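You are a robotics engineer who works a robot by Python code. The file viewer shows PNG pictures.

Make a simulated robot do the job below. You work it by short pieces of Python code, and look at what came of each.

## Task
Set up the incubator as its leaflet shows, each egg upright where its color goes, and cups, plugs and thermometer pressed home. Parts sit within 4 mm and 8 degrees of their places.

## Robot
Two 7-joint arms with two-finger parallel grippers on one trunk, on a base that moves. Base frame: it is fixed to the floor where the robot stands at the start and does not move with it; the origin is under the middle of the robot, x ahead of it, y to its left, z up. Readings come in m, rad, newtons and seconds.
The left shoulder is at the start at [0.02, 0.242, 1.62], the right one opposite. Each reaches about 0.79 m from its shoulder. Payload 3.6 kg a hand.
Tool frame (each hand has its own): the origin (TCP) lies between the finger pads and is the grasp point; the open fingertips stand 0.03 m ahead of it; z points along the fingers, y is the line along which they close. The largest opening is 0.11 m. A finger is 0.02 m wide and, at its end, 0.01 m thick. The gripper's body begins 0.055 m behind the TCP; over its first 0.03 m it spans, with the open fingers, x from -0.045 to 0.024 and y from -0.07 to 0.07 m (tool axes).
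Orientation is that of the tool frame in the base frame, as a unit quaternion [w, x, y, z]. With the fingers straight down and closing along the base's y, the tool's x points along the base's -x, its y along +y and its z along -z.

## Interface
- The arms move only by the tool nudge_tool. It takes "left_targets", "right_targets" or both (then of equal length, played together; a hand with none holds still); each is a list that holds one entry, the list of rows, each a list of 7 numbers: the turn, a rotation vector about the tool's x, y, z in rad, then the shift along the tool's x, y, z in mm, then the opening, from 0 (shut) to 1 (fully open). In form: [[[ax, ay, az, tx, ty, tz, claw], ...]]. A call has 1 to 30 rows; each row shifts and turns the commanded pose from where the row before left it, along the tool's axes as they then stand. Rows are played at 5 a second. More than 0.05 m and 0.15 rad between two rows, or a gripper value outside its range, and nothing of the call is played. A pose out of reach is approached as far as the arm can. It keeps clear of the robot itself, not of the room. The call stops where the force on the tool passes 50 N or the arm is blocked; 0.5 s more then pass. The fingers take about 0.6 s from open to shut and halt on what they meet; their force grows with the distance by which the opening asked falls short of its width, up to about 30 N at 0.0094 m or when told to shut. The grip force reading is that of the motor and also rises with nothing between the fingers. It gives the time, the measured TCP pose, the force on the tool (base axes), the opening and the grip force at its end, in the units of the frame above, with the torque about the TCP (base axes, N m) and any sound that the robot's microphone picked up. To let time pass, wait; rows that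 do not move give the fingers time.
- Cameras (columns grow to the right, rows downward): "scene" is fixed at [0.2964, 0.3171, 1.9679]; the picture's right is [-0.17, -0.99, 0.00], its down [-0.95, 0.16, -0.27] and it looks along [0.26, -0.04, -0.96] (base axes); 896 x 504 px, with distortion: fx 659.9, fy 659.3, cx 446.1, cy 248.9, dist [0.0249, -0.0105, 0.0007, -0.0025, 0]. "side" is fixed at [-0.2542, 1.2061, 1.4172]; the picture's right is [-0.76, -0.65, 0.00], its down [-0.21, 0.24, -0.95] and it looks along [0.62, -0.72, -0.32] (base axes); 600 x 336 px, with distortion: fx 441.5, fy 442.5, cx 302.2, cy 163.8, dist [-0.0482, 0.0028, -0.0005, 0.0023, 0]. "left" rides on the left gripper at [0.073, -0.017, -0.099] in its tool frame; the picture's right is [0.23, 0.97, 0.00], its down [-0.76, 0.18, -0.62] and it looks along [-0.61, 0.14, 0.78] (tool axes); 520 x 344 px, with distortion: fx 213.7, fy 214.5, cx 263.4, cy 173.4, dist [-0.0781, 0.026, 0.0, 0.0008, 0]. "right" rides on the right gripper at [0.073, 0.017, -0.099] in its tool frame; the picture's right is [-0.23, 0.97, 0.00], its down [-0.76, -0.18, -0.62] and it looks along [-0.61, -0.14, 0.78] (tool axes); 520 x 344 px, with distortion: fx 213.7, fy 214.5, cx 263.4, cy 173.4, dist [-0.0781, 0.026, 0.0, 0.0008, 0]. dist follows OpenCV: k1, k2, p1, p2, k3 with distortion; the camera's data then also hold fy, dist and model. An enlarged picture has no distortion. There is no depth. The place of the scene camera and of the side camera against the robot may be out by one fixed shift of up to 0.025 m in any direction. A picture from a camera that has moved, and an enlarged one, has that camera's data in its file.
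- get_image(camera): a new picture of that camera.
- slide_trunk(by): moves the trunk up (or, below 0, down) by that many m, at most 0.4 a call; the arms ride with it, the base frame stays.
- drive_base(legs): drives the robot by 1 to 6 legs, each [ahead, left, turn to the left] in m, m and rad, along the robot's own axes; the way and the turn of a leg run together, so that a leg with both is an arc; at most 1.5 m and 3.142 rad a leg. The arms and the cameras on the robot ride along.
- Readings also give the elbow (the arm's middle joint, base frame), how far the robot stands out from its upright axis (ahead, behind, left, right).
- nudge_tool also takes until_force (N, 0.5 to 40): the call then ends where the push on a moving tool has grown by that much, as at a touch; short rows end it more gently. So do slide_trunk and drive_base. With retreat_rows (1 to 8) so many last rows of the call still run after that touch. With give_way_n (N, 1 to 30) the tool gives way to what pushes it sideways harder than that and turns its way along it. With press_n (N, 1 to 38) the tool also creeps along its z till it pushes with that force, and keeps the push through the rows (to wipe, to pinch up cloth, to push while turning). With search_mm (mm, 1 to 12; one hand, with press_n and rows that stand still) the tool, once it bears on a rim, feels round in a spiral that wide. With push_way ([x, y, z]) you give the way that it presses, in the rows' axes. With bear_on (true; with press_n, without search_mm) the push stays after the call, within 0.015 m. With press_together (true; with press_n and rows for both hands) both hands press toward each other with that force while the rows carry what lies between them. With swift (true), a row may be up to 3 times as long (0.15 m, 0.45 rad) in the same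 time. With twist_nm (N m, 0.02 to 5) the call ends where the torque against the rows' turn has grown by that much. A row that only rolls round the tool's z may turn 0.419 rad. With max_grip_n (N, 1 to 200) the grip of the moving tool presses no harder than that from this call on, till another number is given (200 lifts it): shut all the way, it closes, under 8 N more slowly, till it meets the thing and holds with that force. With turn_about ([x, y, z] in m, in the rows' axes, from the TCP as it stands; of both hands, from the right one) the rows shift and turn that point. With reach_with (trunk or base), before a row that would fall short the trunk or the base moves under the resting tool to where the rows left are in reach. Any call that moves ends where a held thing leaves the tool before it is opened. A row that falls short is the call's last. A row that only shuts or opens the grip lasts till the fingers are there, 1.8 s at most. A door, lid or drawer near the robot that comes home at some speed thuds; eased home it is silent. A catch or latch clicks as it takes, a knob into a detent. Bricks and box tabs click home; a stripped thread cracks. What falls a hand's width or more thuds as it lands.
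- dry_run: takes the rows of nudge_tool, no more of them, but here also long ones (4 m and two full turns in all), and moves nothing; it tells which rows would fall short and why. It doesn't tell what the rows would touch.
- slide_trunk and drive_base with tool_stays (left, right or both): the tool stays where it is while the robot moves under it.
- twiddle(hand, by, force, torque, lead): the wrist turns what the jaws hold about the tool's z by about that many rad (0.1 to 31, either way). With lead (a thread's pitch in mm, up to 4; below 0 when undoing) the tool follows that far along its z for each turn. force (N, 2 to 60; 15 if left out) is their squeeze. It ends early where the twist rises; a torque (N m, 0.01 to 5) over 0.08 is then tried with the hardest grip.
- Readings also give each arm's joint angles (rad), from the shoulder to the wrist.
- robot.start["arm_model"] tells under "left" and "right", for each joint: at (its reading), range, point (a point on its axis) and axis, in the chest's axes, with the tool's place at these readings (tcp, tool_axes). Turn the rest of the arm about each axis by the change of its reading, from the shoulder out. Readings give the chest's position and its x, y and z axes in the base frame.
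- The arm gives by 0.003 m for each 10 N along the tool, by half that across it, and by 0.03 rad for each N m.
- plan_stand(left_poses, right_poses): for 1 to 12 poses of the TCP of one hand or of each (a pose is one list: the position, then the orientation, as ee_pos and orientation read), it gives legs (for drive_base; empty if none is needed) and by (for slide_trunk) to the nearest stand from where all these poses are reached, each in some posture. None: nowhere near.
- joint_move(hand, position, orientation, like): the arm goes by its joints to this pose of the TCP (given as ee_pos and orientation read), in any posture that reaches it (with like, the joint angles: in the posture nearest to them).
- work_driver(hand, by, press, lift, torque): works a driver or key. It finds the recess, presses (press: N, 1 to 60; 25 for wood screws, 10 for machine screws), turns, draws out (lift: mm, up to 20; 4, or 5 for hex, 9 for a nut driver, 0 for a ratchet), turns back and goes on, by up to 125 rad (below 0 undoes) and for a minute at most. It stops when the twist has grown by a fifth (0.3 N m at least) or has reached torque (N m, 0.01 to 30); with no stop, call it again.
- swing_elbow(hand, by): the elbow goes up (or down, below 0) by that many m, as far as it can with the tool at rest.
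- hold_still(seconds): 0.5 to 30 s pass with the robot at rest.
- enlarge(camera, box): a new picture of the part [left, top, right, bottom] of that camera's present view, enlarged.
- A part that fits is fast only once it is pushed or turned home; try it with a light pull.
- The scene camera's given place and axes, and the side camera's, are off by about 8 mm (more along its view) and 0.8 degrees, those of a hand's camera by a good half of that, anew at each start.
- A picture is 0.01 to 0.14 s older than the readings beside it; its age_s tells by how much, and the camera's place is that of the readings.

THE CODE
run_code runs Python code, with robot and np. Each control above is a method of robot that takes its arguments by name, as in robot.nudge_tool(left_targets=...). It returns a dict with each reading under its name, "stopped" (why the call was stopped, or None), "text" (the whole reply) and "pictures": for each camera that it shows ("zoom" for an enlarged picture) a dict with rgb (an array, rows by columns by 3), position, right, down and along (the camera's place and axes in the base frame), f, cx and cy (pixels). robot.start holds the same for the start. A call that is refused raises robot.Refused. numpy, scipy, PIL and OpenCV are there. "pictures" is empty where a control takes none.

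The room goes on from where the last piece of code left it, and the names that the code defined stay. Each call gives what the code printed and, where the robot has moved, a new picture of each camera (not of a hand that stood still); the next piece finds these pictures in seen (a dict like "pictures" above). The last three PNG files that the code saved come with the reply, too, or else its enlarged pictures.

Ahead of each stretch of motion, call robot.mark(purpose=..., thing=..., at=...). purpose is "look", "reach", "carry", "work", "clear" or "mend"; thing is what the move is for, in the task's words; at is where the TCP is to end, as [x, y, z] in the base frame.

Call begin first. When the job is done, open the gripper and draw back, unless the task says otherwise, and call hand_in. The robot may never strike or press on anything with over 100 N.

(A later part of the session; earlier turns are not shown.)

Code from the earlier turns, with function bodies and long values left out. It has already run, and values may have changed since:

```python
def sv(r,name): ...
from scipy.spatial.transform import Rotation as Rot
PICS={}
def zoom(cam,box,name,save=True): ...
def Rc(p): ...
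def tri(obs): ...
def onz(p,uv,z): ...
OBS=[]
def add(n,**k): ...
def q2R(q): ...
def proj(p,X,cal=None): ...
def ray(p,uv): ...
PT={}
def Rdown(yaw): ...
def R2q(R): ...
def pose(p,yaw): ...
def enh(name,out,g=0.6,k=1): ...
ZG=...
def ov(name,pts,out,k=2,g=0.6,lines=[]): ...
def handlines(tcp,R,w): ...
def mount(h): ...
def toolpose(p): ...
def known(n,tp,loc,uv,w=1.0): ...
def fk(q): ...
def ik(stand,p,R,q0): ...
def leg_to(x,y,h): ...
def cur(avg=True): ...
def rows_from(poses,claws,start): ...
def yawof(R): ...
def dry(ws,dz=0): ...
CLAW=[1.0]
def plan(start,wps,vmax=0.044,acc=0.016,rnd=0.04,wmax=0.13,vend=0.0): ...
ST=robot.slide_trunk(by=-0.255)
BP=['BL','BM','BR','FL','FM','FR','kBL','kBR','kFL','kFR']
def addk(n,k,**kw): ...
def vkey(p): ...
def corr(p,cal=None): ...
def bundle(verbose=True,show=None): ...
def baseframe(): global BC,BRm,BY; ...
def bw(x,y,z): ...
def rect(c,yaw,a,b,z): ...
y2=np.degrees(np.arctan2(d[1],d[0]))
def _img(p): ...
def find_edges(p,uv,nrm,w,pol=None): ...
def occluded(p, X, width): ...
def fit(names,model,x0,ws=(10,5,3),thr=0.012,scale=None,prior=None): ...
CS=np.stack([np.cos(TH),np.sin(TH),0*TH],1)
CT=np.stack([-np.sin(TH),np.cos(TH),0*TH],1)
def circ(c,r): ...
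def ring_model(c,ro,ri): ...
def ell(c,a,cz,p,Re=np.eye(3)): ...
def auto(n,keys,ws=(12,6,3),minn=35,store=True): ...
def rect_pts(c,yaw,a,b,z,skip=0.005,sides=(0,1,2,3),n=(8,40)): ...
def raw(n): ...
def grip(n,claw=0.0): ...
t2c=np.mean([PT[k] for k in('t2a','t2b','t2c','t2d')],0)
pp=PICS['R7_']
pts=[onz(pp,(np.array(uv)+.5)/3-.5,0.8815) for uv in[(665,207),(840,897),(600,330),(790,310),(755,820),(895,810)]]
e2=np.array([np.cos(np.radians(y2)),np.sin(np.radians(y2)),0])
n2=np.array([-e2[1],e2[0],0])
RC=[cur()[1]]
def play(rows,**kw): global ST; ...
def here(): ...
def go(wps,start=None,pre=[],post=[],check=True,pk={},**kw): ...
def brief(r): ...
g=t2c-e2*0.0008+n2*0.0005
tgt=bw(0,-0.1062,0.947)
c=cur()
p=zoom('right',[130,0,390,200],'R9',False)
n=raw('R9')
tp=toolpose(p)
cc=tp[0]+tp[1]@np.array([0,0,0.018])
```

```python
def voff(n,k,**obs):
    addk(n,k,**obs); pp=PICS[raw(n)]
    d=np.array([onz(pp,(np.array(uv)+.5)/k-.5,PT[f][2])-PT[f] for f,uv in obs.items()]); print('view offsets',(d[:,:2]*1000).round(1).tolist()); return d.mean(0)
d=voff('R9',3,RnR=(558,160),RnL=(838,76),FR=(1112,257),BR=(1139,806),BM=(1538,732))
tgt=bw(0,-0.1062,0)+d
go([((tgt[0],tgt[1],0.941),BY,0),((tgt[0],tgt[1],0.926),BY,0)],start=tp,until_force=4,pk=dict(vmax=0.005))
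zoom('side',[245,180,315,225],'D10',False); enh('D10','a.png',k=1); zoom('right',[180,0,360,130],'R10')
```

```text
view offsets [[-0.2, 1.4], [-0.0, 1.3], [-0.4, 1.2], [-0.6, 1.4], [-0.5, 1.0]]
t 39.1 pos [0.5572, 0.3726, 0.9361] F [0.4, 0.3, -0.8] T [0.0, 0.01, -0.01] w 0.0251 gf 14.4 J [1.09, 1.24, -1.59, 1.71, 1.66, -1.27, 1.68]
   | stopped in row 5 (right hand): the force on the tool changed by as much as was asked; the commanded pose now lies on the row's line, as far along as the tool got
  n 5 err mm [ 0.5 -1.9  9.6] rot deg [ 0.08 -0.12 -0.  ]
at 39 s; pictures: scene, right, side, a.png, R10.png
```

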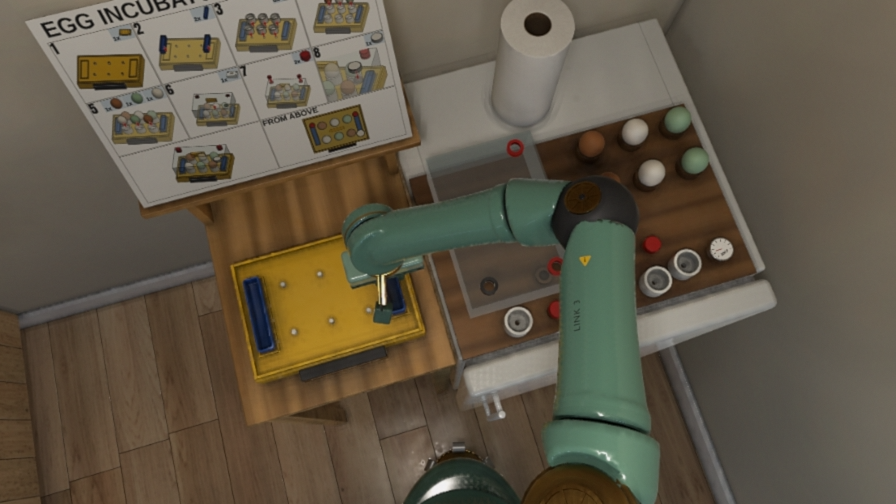

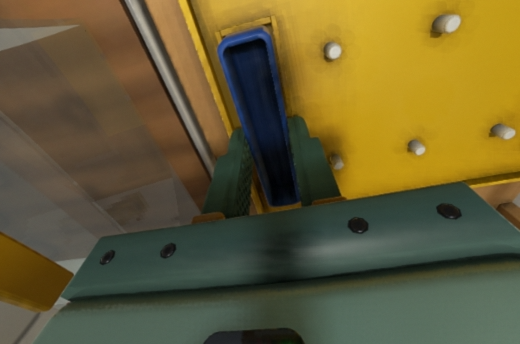

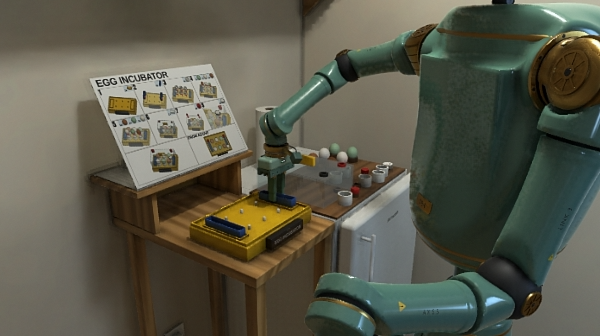

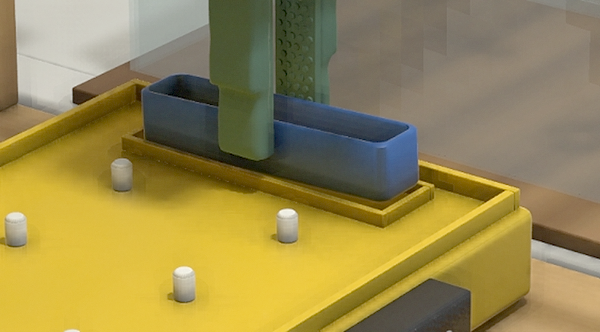

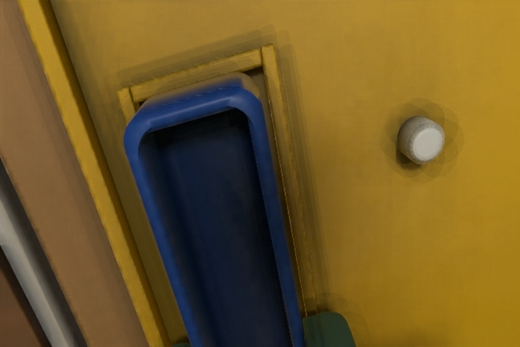

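```python
p=zoom('right',[195,0,375,120],'R10',False); n=raw('R10'); tp=toolpose(p)
cc=tp[0]+tp[1]@np.array([0,0,0.018]);print(tp[0],cc,(cc[:2]-BC)@BRm,yawof(tp[1]))
ov(n,[PT[k] for k in BP],'b.png',k=3,lines=[rect(cc,yawof(tp[1]),.120,.025,cc[2]),rect(cc,yawof(tp[1]),.120,.025,cc[2]-.025),rect(bw(0,-.1062,0),BY,.1285,.0335,0.8927),rect(bw(0,-.1062,0),BY,.1225,.0275,0.8927)])
ov('D10',[],'a.png',k=2,lines=[rect(cc,yawof(tp[1]),.120,.025,cc[2]),rect(bw(0,-.1062,0),BY,.1285,.0335,0.8927)])
```

```text
[0.55790622 0.37403261 0.93514008] [0.55794555 0.37408061 0.91714018] [ 0.00061049 -0.10613505] 6.4648717784938965
at 39 s; pictures: b.png, a.png
```

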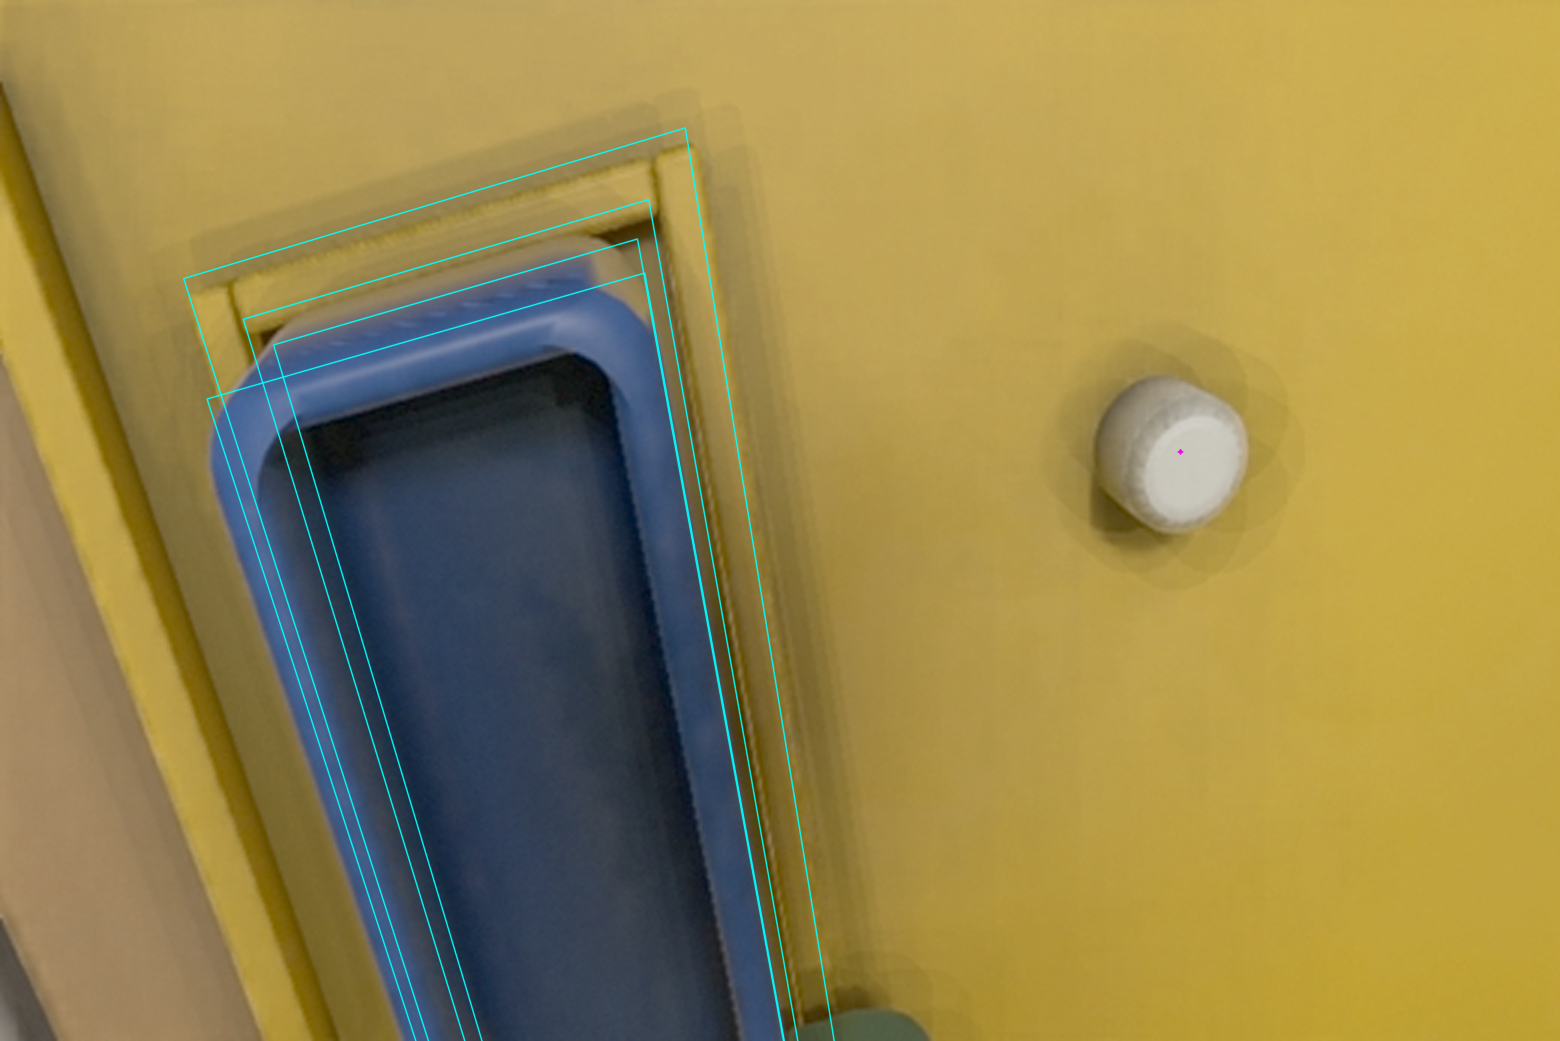

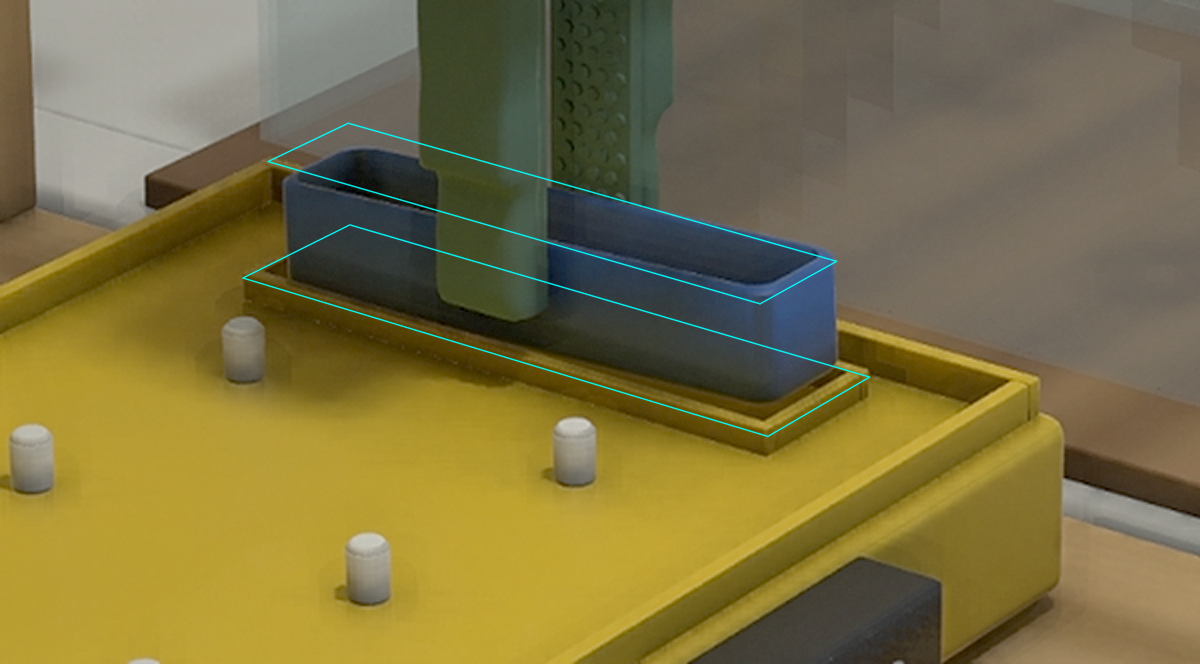

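```python
robot.mark(purpose='mend',thing='second trough',at=[0.559,0.374,0.931])
play([[0,0,0,-1.8,0.6,0,0],[0,0,0,0,0,3,0],[0,0,0,0,0,3,0],[0,0,0,0,0,2,0]],until_force=5)
zoom('side',[245,180,315,225],'D10',False); enh('D10','a.png',k=2); zoom('right',[195,0,375,120],'R10')
```

```text
t 40.6 pos [0.5579, 0.3737, 0.9305] F [-0.5, 0.3, 0.9] T [-0.02, 0.03, 0.05] w 0.0251 gf 14.4 J [1.08, 1.23, -1.59, 1.7, 1.65, -1.26, 1.68]
   | stopped in row 4 (right hand): the force on the tool changed by as much as was asked; the commanded pose now lies on the row's line, as far along as the tool got
at 41 s; pictures: scene, right, side, a.png, R10.png
```

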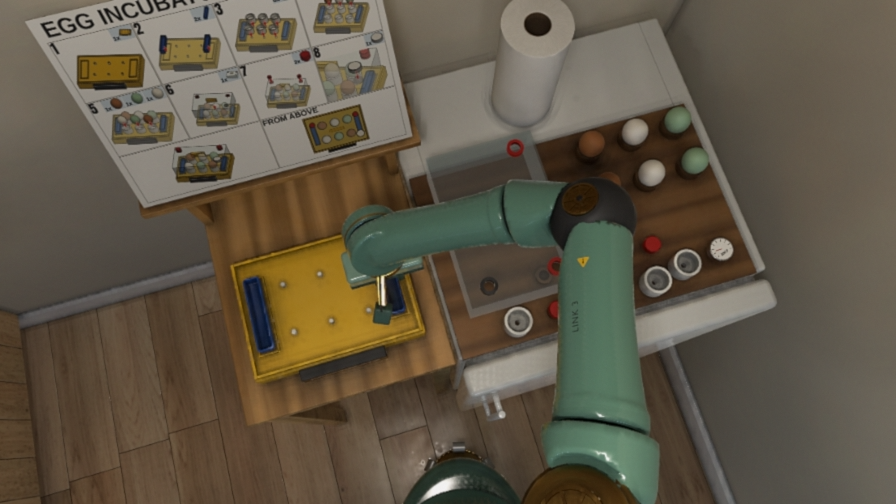

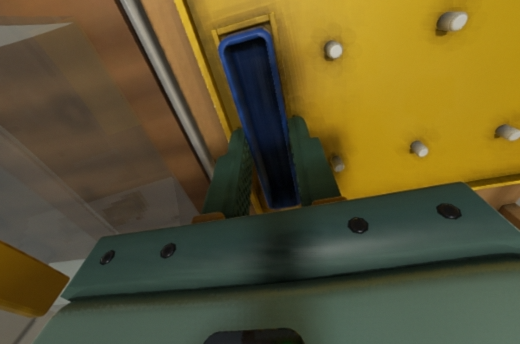

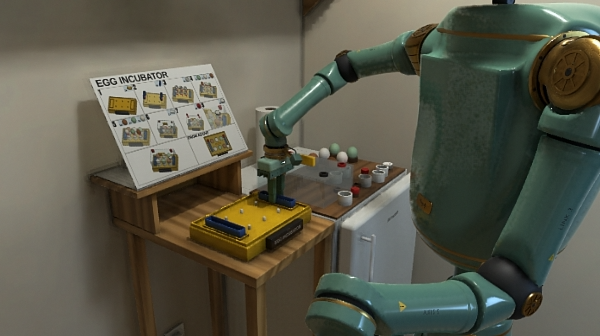

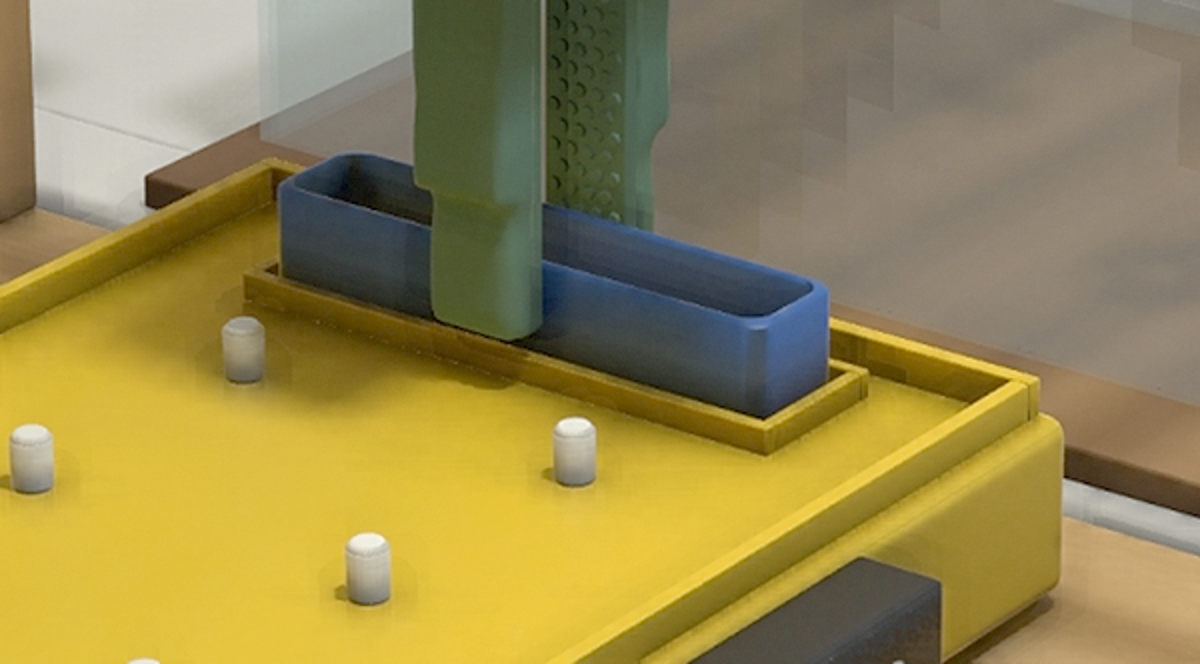

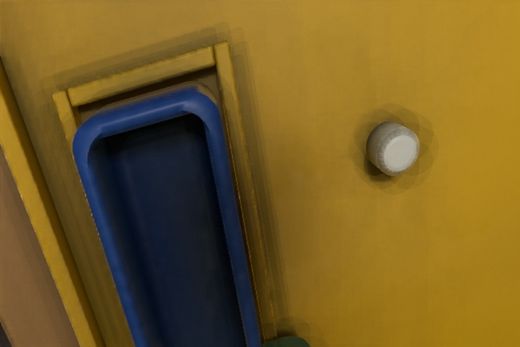

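```python
def look(name,box=[150,30,390,210]):
    p=zoom('right',box,name,False); p['w']=ST['right_grip_width']; n=raw(name); return n,toolpose(p)
def see_cup(k,name):
    n,tp=look(name); z=PT[k][2]
    x,q=fit(n,lambda x,p:ring_model(np.r_[x,z],0.0226,0.0183),PT[k][:2],ws=(12,6,3),prior=[.01,.01])
    print(' see',k,((x-PT[k][:2])*1000).round(1),q); assert q[0]>70 and q[0]>0.7*q[1]
    OBS.append((name,k,proj(PICS[n],np.r_[x,z])))
    return np.r_[x,z],tp
c=cur()
robot.mark(purpose='clear',thing='second trough',at=[float(c[0][0]),float(c[0][1]),0.96])
play([[0,0,0,0,0,0,0.32],[0,0,0,0,0,-6,0.32],[0,0,0,0,0,-18,0.32]])
k='c1'; robot.mark(purpose='reach',thing='first cup',at=[float(PT[k][0]),float(PT[k][1]),0.901])
c=cur()
go([((c[0][0]-0.02,c[0][1]-0.01,1.0),None,0.36),((PT[k][0]-0.002,PT[k][1]+0.02,1.005),BY,0.52),((PT[k][0]-0.002,PT[k][1],0.945),BY,0.52)],pk=dict(rnd=0.03))
X,tp=see_cup(k,'R11'); ov('R11_',[X],'a.png',lines=[circ(X,0.0226)[0]])
```

```text
t 41.9 pos [0.5588, 0.3741, 0.9543] F [-0.4, 0.5, -0.5] T [-0.02, -0.02, 0.01] w 0.0348 gf 0.0 J [1.12, 1.27, -1.57, 1.74, 1.7, -1.33, 1.7]
t 44.3 pos [0.4509, 0.1789, 0.9464] F [-0.3, 0.2, -0.4] T [0.04, 0.03, -0.02] w 0.0572 gf 0.0 J [0.97, 1.82, -1.86, 2.22, 1.26, -0.89, 1.64]
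  n 10 err mm [-1.1 -0.6  0.9] rot deg [-0.01  0.14  0.11]
 see c1 [ 0.3 -0.2] (143, 152, 0.22)
at 44 s; pictures: scene, right, side, a.png
```

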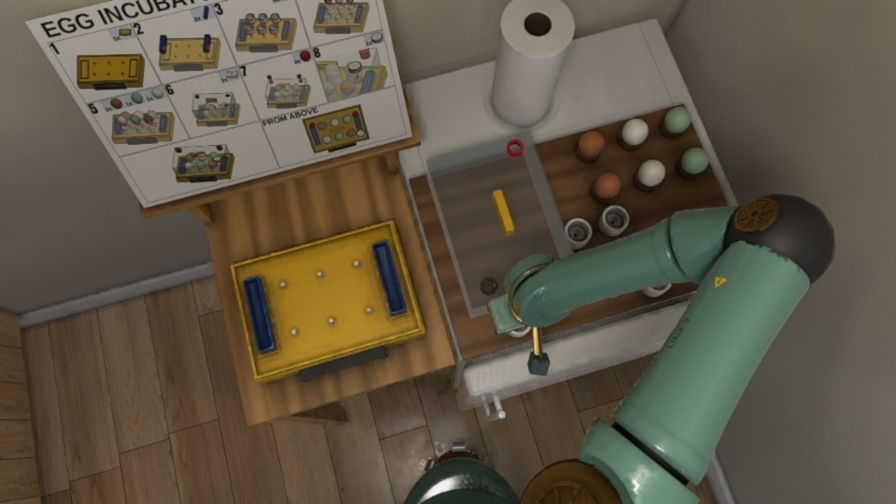

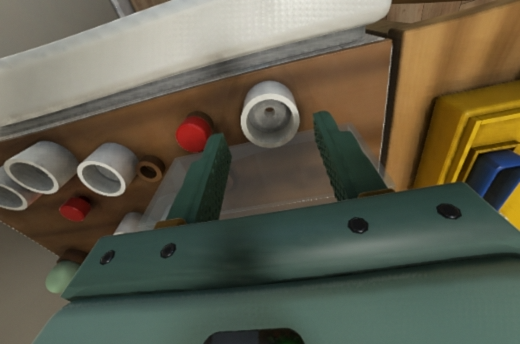

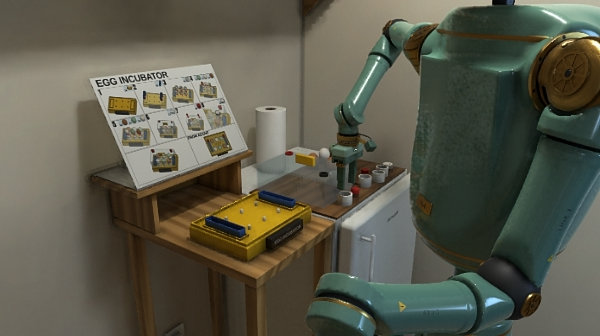

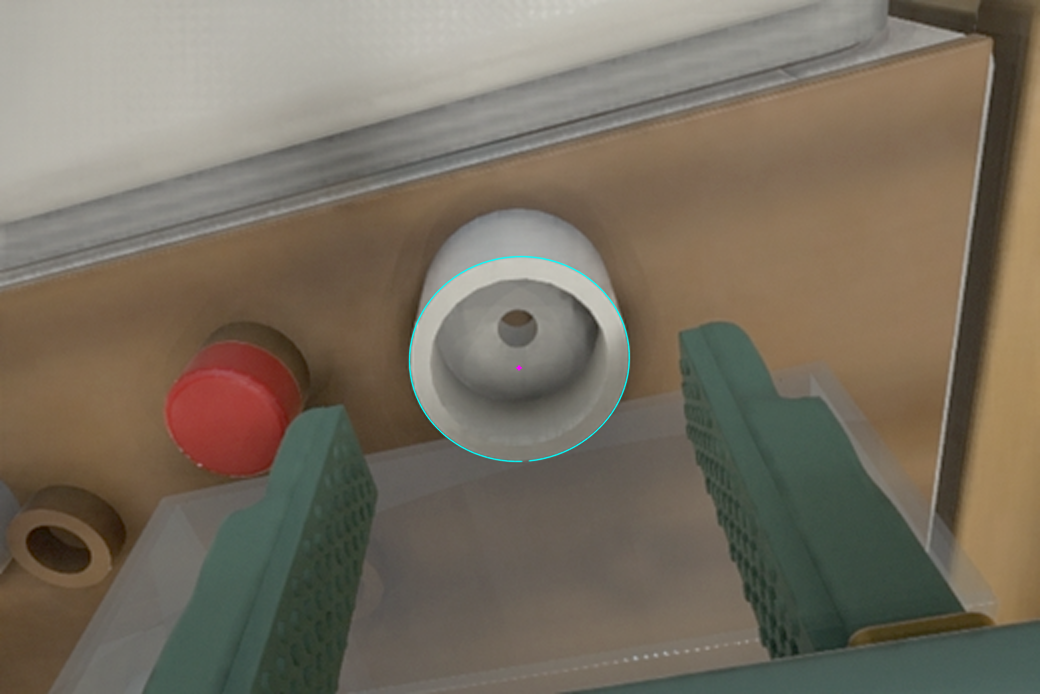

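```python
def inhand_cup(name):
    n,tp=look(name,[170,50,370,200]); t,R=tp
    def m(x,p):
        a,ao,pol=ring_model(np.zeros(3),0.0226,0.0183); f=lambda A:t+(A+x[:3])@R.T
        return f(a),(f(ao[0]),f(ao[1])),pol
    x,q=fit(n,m,[0,0,0.0123],ws=(12,6,3),prior=[.01,.01,.002]); print(' in hand',(x*1000).round(2),q); return x,n,tp
def pick_cup(X,tp,yaw):
    go([((X[0],X[1],0.925),yaw,0.52),((X[0],X[1],0.901),yaw,0.52)],start=tp,pk=dict(vmax=0.02,acc=0.01))
    grip(200); assert 0.040<ST['right_grip_width']<0.047
PEG={'BL':(.04,.061),'BM':(.04,0),'BR':(.04,-.061),'FL':(-.04,.061),'FM':(-.04,0),'FR':(-.04,-.061)}
YC=BY+90
pick_cup(X,tp,BY); ih,n,tp=inhand_cup('R12')
tg=bw(*PEG['BL'],0.957); robot.mark(purpose='carry',thing='first cup',at=[float(tg[0]),float(tg[1]),0.9335])
c=cur()
go([((c[0][0]-0.002,c[0][1],1.0),None,0),((0.475,0.29,1.02),35,0),((tg[0]-0.003,tg[1]-0.01,1.0),YC,0),(tg,YC,0)],pk=dict(rnd=0.03))
ih,n,tp=inhand_cup('R13')
n,tp=look('R13w',[100,0,420,210]); ov(n,[PT[k] for k in BP],'a.png',k=3,lines=[circ(PT[k],0.003)[0] for k in PEG]+[circ(tp[0]+tp[1]@ih,0.0226)[0]])
```

```text
t 45.4 pos [0.4556, 0.1796, 0.9015] F [0.6, 0.2, 0.3] T [0.0, 0.03, -0.02] w 0.0572 gf 0.1 J [0.93, 1.69, -1.94, 2.1, 1.13, -0.78, 1.71]
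  n 4 err mm [1.  0.4 0. ] rot deg [ 0.09  0.19 -0.02]
t 46.4 pos [0.4552, 0.18, 0.9015] F [1.0, 0.5, 0.7] T [0.02, 0.01, 0.01] w 0.044 gf 29.7 J [0.93, 1.69, -1.93, 2.1, 1.13, -0.78, 1.71]
 in hand [ 0.32 -0.55 13.  ] (102, 123, 0.35)
t 51.2 pos [0.5781, 0.5418, 0.9565] F [-0.1, -0.5, -0.9] T [-0.01, 0.01, -0.02] w 0.044 gf 30.5 J [1.18, 0.74, -1.42, 1.19, 1.79, -1.56, 0.14]
  n 18 err mm [-0.1 -2.6 -0.9] rot deg [-0.09  0.08 -0.19]
 in hand [ 0.43 -0.44 12.59] (104, 116, 0.21)
at 51 s; pictures: scene, right, side, a.png
```

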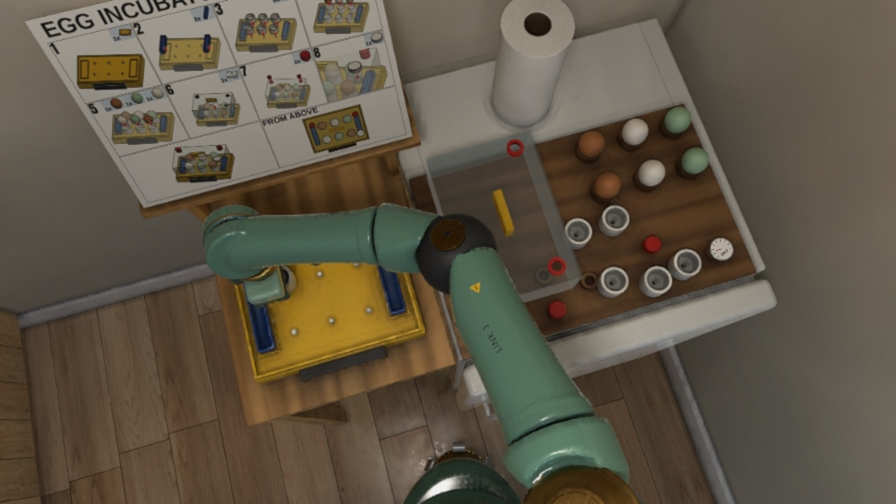

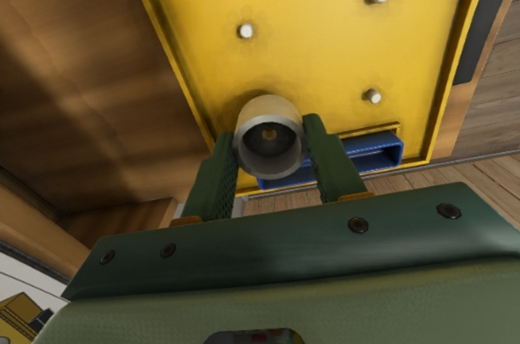

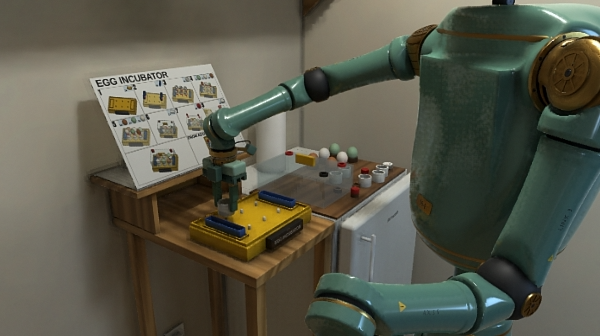

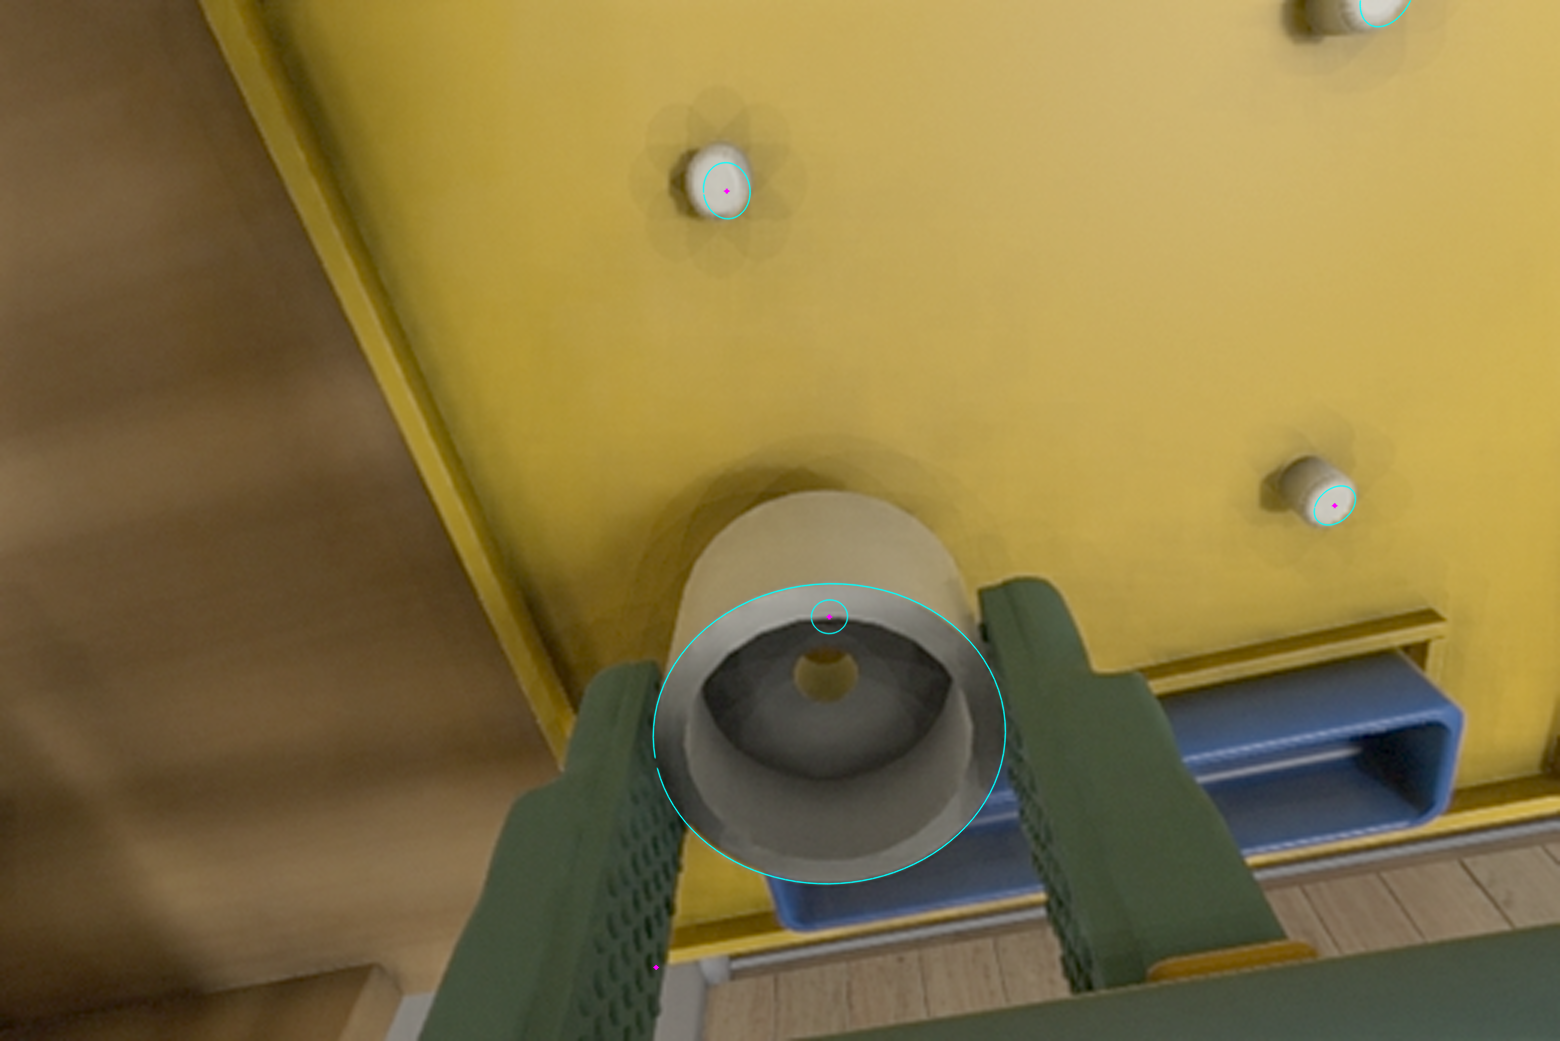

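```python
def cyl_sil(c,r,ztop,zbot,p,pol=None):
    o,_=corr(p);h=o[:2]-np.array(c[:2]);d=np.linalg.norm(h)
    near=(CS[:,:2]@h)>r
    X=np.array([c[0],c[1],0])+r*CS;X[:,2]=np.where(near,zbot,ztop);return X,(X+CS*1e-4,X+CT*1e-4),pol
def see_pegs(n,keys,store=None):
    ds=[]
    for k in keys:
        x,q=fit(n,lambda x,p:cyl_sil(x,x[2],0.8975,0.8885,p,np.array([0,0,-1.])),[*PT[k][:2],0.0039],ws=(8,4,3),prior=[.01,.01,.0003])
        d=x[:2]-bw(*PEG[k],0)[:2]; print('  peg',k,(d*1000).round(2),round(x[2]*1000,2),q)
        if q[0]>45: ds.append(d)
    return np.r_[np.mean(ds,0),0]
d=see_pegs(n,['BM','FL'])
def lower_cup(pk_,d,ih,tp):
    tg=bw(*PEG[pk_],0)+d-tp[1]@np.array([ih[0],ih[1],0]); print(' shift',((tg-tp[0])[:2]*1000).round(1))
    go([((tg[0],tg[1],0.949),YC,0),((tg[0],tg[1],0.930),YC,0)],start=tp,until_force=6,pk=dict(vmax=0.004,rnd=0.003))
lower_cup('BL',d,ih,tp); print(cur()[0])
zoom('side',[205,190,265,235],'D14',False); enh('D14','a.png',k=2); ih2,n,tp=inhand_cup('R14'); enh('R14','b.png',k=2)
```

```text
peg BM [ 0.88 -0.6 ] 3.76 (83, 93, 0.26)
  peg FL [ 0.16 -0.27] 3.48 (88, 93, 0.25)
 shift [0.1 2.4]
t 53.3 pos [0.5783, 0.5459, 0.9328] F [-0.3, 2.4, -1.8] T [-0.02, 0.0, -0.01] w 0.044 gf 29.9 J [1.14, 0.7, -1.42, 1.12, 1.75, -1.51, 0.09]
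   | heard: snap
   | stopped in row 7 (right hand): the force on the tool changed by as much as was asked; the commanded pose now lies on the row's line, as far along as the tool got
  n 7 err mm [-0.2  1.7  3.2] rot deg [-0.09  0.11 -0.18]
[0.57793284 0.54625159 0.93317697]
 in hand [ 0.44 -0.46 12.56] (107, 122, 0.3)
at 53 s; pictures: scene, right, side, a.png, b.png
```

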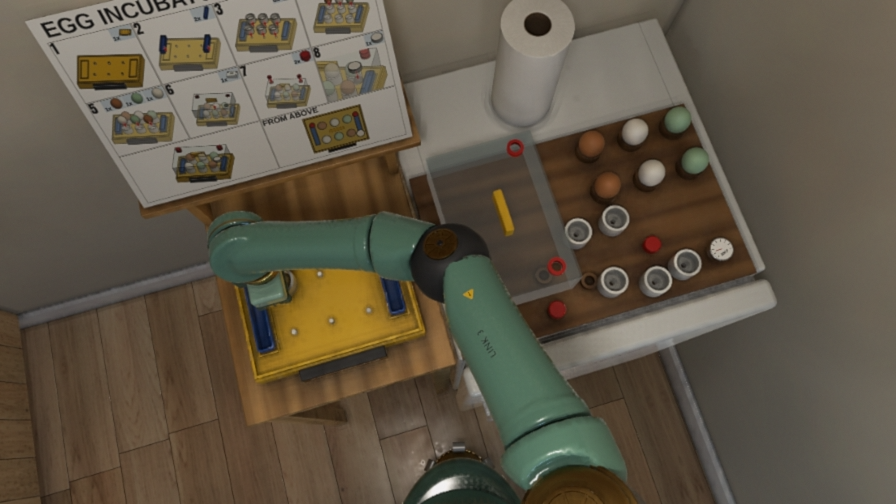

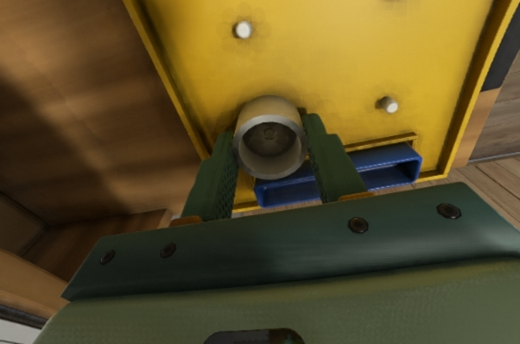

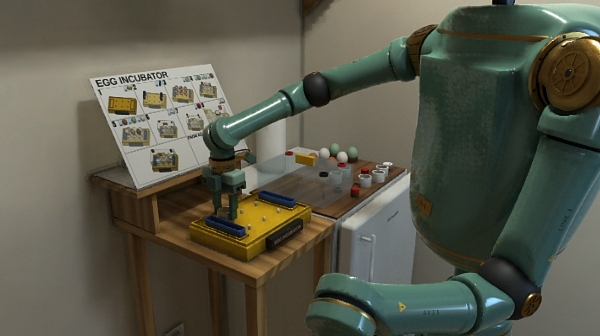

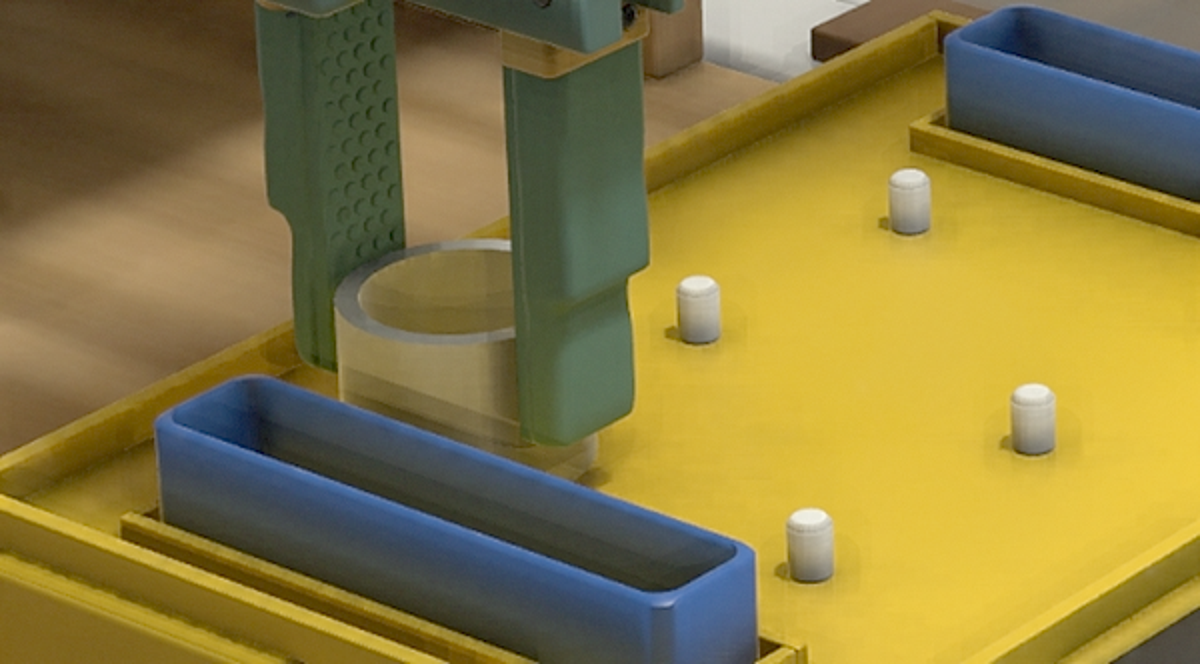

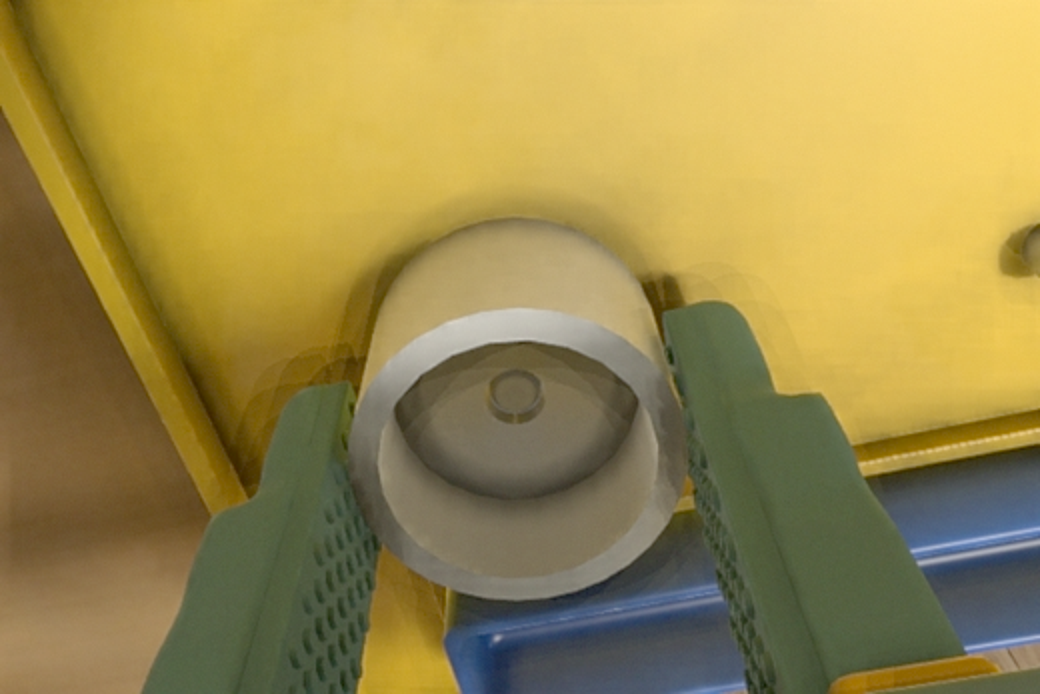

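```python
c=cur(); robot.mark(purpose='work',thing='first cup',at=c[0].tolist())
r=play([[0,0,0,0,0,-0.5,0],[0,0,0,0,0,0,0],[0,0,0,0,0,0,0],[0,0,0,0,0,0,0]]); print(r['text']); print(cur()[0])
```

```text
t 54.2 pos [0.5783, 0.5459, 0.9328] F [-1.9, 0.3, -3.7] T [-0.04, 0.02, 0.0] w 0.044 gf 29.9 J [1.14, 0.7, -1.42, 1.12, 1.75, -1.51, 0.09]
t: 54.2
left_ee_pos: [-0.0208, 0.8604, 0.8982]
left_orientation: [-0.001, -0.439, 0.899, 0.0]
left_contact_force: [0.0, -0.1, 0.8]
left_mean force: [0.08, 0.08, -0.05]
left_wrist_torque: [-0.03, 0.01, 0.01]
left_grip_width: 0.11
left_grip_force: 0.2
left_joint angles: [0.272, 0.016, 0.267, 1.646, 0.846, -2.375, 0.614]
left_elbow: [-0.1275, 0.5977, 1.0306]
right_ee_pos: [0.5783, 0.5459, 0.9328]
right_orientation: [0.001, 0.745, -0.667, 0.0]
right_contact_force: [-1.9, 0.3, -3.7]
right_mean force: [-1.36, 0.15, -3.79]
right_wrist_torque: [-0.04, 0.02, 0.0]
right_grip_width: 0.044
right_grip_force: 29.9
right_joint angles: [1.143, 0.705, -1.419, 1.117, 1.752, -1.511, 0.093]
right_elbow: [0.4861, 0.2859, 1.216]
right joints allow a turn about the tool's z of: [2.967, -2.967]
trunk travel left (down, up): [-0.445, 0.318]
robot x, y, heading: [-0.0096, 0.3329, 0.908]
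stands out: [0.588, 0.306, 0.401, 0.488]
chest position: [0.0008, 0.3502, 1.331]
chest axes: [[0.6148, 0.7871, -0.0499], [-0.7881, 0.6155, 0.0001], [0.0308, 0.0393, 0.9988]]
[0.57795636 0.54627667 0.933206  ]
at 54 s; pictures: scene, side
```

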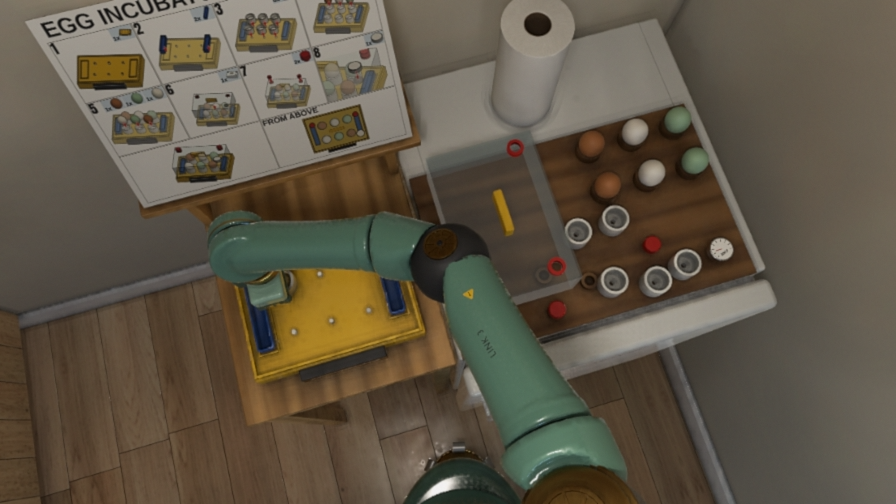

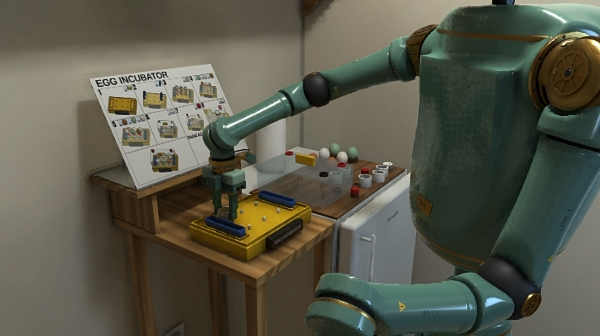

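```python
def release(thing,claw,up=24):
    c=cur(); robot.mark(purpose='clear',thing=thing,at=[float(c[0][0]),float(c[0][1]),float(c[0][2]+up/1000)])
    play([[0,0,0,0,0,0,claw],[0,0,0,0,0,-up*0.3,claw],[0,0,0,0,0,-up*0.7,claw]])
def reach_cup(k,thing,yaw):
    P=PT[k]; robot.mark(purpose='reach',thing=thing,at=[float(P[0]),float(P[1]),0.901]); c=cur()[0]
    go([((c[0],c[1]-0.02,1.01),None,0.52),((P[0]*0.7+c[0]*0.3,0.18,1.025),YC*0.3+yaw*0.7,0.52),((P[0],P[1],1.005),yaw,0.52),((P[0],P[1],0.945),yaw,0.52)],pk=dict(rnd=0.04))
    return see_cup(k,'Rs'+k)
def carry_cup(pg,thing):
    tg=bw(*PEG[pg],0.957); robot.mark(purpose='carry',thing=thing,at=[float(tg[0]),float(tg[1]),0.933]); c=cur()[0]
    go([((c[0],c[1],1.025),None,0),((c[0]*0.6+tg[0]*0.4,0.2,1.04),yawof(RC[0])*0.5+YC*0.5,0),((tg[0],tg[1],1.015),YC,0),(tg,YC,0)],pk=dict(rnd=0.04))
    ih,n,tp=inhand_cup('Rh'+pg); n,tp=look('Rw'+pg,[100,0,420,210])
    ov(n,[],'a.png',k=2,lines=[circ(bw(*PEG[k],0.8983),0.003)[0] for k in PEG]+[circ(tp[0]+tp[1]@ih,0.0226)[0]])
    return ih,n,tp
def pull(thing,mm=0.5):
    c=cur(); robot.mark(purpose='work',thing=thing,at=c[0].tolist())
    r=play([[0,0,0,0,0,-mm,0],[0,0,0,0,0,0,0],[0,0,0,0,0,0,0]]); print(' pull',r.get('right_mean force'),'moved',((cur()[0]-c[0])*1000).round(2)); return r
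release('first cup',0.5)
X,tp=reach_cup('c2','second cup',YC); pick_cup(X,tp,YC)
ih,n,tp=carry_cup('FL','second cup')
d=see_pegs(n,['FM','BM'])
```

```text
t 56.5 pos [0.5777, 0.5437, 0.9595] F [0.0, -0.8, 0.5] T [-0.01, 0.04, 0.01] w 0.0549 gf 0.1 J [1.18, 0.74, -1.41, 1.19, 1.79, -1.58, 0.14]
t 60.5 pos [0.4913, 0.0109, 0.9471] F [0.7, 0.4, 0.3] T [-0.01, -0.01, 0.04] w 0.0569 gf 0.1 J [1.18, 2.1, -2.14, 1.86, 1.71, -0.7, -0.88]
  n 17 err mm [-1.3 -0.6  1.9] rot deg [-0.09  0.04 -0.11]
 see c2 [ 0.8 -5.8] (15, 23, 0.7)
Traceback (most recent call last):
  File "code45", line 19, in <module>
    X,tp=reach_cup('c2','second cup',YC); pick_cup(X,tp,YC)
         ~~~~~~~~~^^^^^^^^^^^^^^^^^^^^^^
  File "code45", line 8, in reach_cup
    return see_cup(k,'Rs'+k)
  File "code41", line 7, in see_cup
    print(' see',k,((x-PT[k][:2])*1000).round(1),q); assert q[0]>70 and q[0]>0.7*q[1]
                                                            ^^^^^^^^^^^^^^^^^^^^^^^^^
AssertionError
at 60 s; pictures: scene, right, side, 190_zoom.png
```

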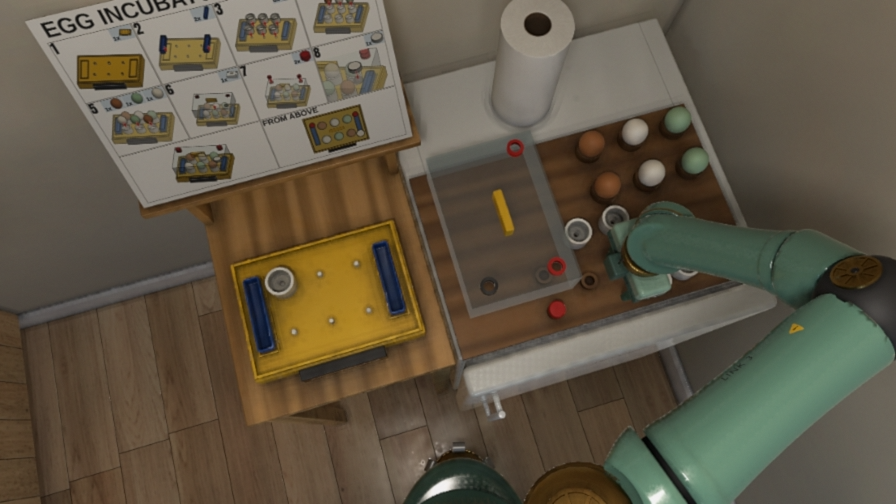

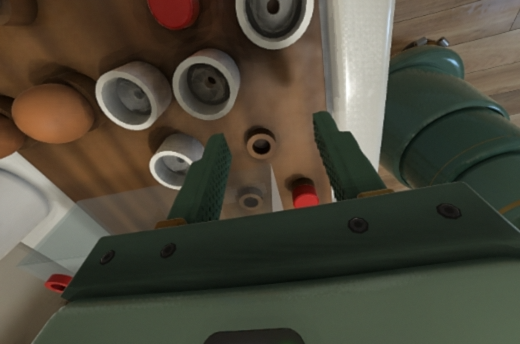

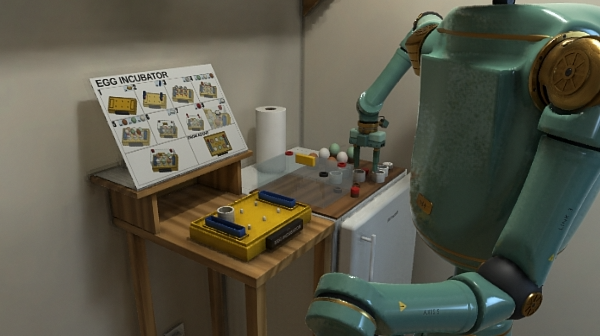

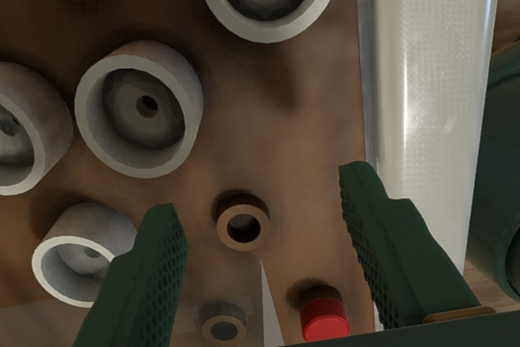

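```python
n,tp=look('R16',[60,0,330,200]); p=PICS[n]
full=dict(robot.get_image(camera='right')['pictures']['right']);full['cam']='right'
g=onz(full,(205,87),0.8887);print('guess',g)
PT['c2old']=PT['c2'].copy()
OBS[:]=[(a,'c2old' if f=='c2' else f,uv) for a,f,uv in OBS]; ZG[0]=[('c2old' if f=='c2' else f) for f in ZG[0]]
PT['c2']=g.copy(); res=auto(n,['c2','c6','c5'],store=False); PT['c2']=res['c2']; print(PT['c2'])
ov(n,[PT['p2'],PT['wr']],'a.png',k=2,lines=[circ(PT[k],0.0226)[0] for k in('c2','c3','c4','c5','c6','c2old')])
zoom('side',[310,140,400,210],'D16',False); ov('D16',[PT[k] for k in('p1','p2','th','rr1','br')],'b.png',lines=[circ(PT[k],0.0226)[0] for k in('c2','c3','c4','c5','c6')])
for k in('c3','c4','c5','c6','p2','wr'): d=PT[k]-PT['c2'];print(k,round(np.linalg.norm(d[:2]),4),round(np.degrees(np.arctan2(d[1],d[0]))))
```

```text
guess [ 0.53424458 -0.01914243  0.8887    ]
   R16_ c2 [1.3 2.3] (172, 176, 0.24) 
   R16_ c6 [-0.4  0.3] (174, 180, 0.17) 
   R16_ c5 [-0.4  0.1] (105, 105, 0.02) 
[ 0.53555814 -0.01686825  0.8887    ]
c3 0.0683 -142
c4 0.1037 -109
c5 0.0841 54
c6 0.0615 0
p2 0.0521 -80
wr 0.0708 117
at 60 s; pictures: a.png, b.png
```

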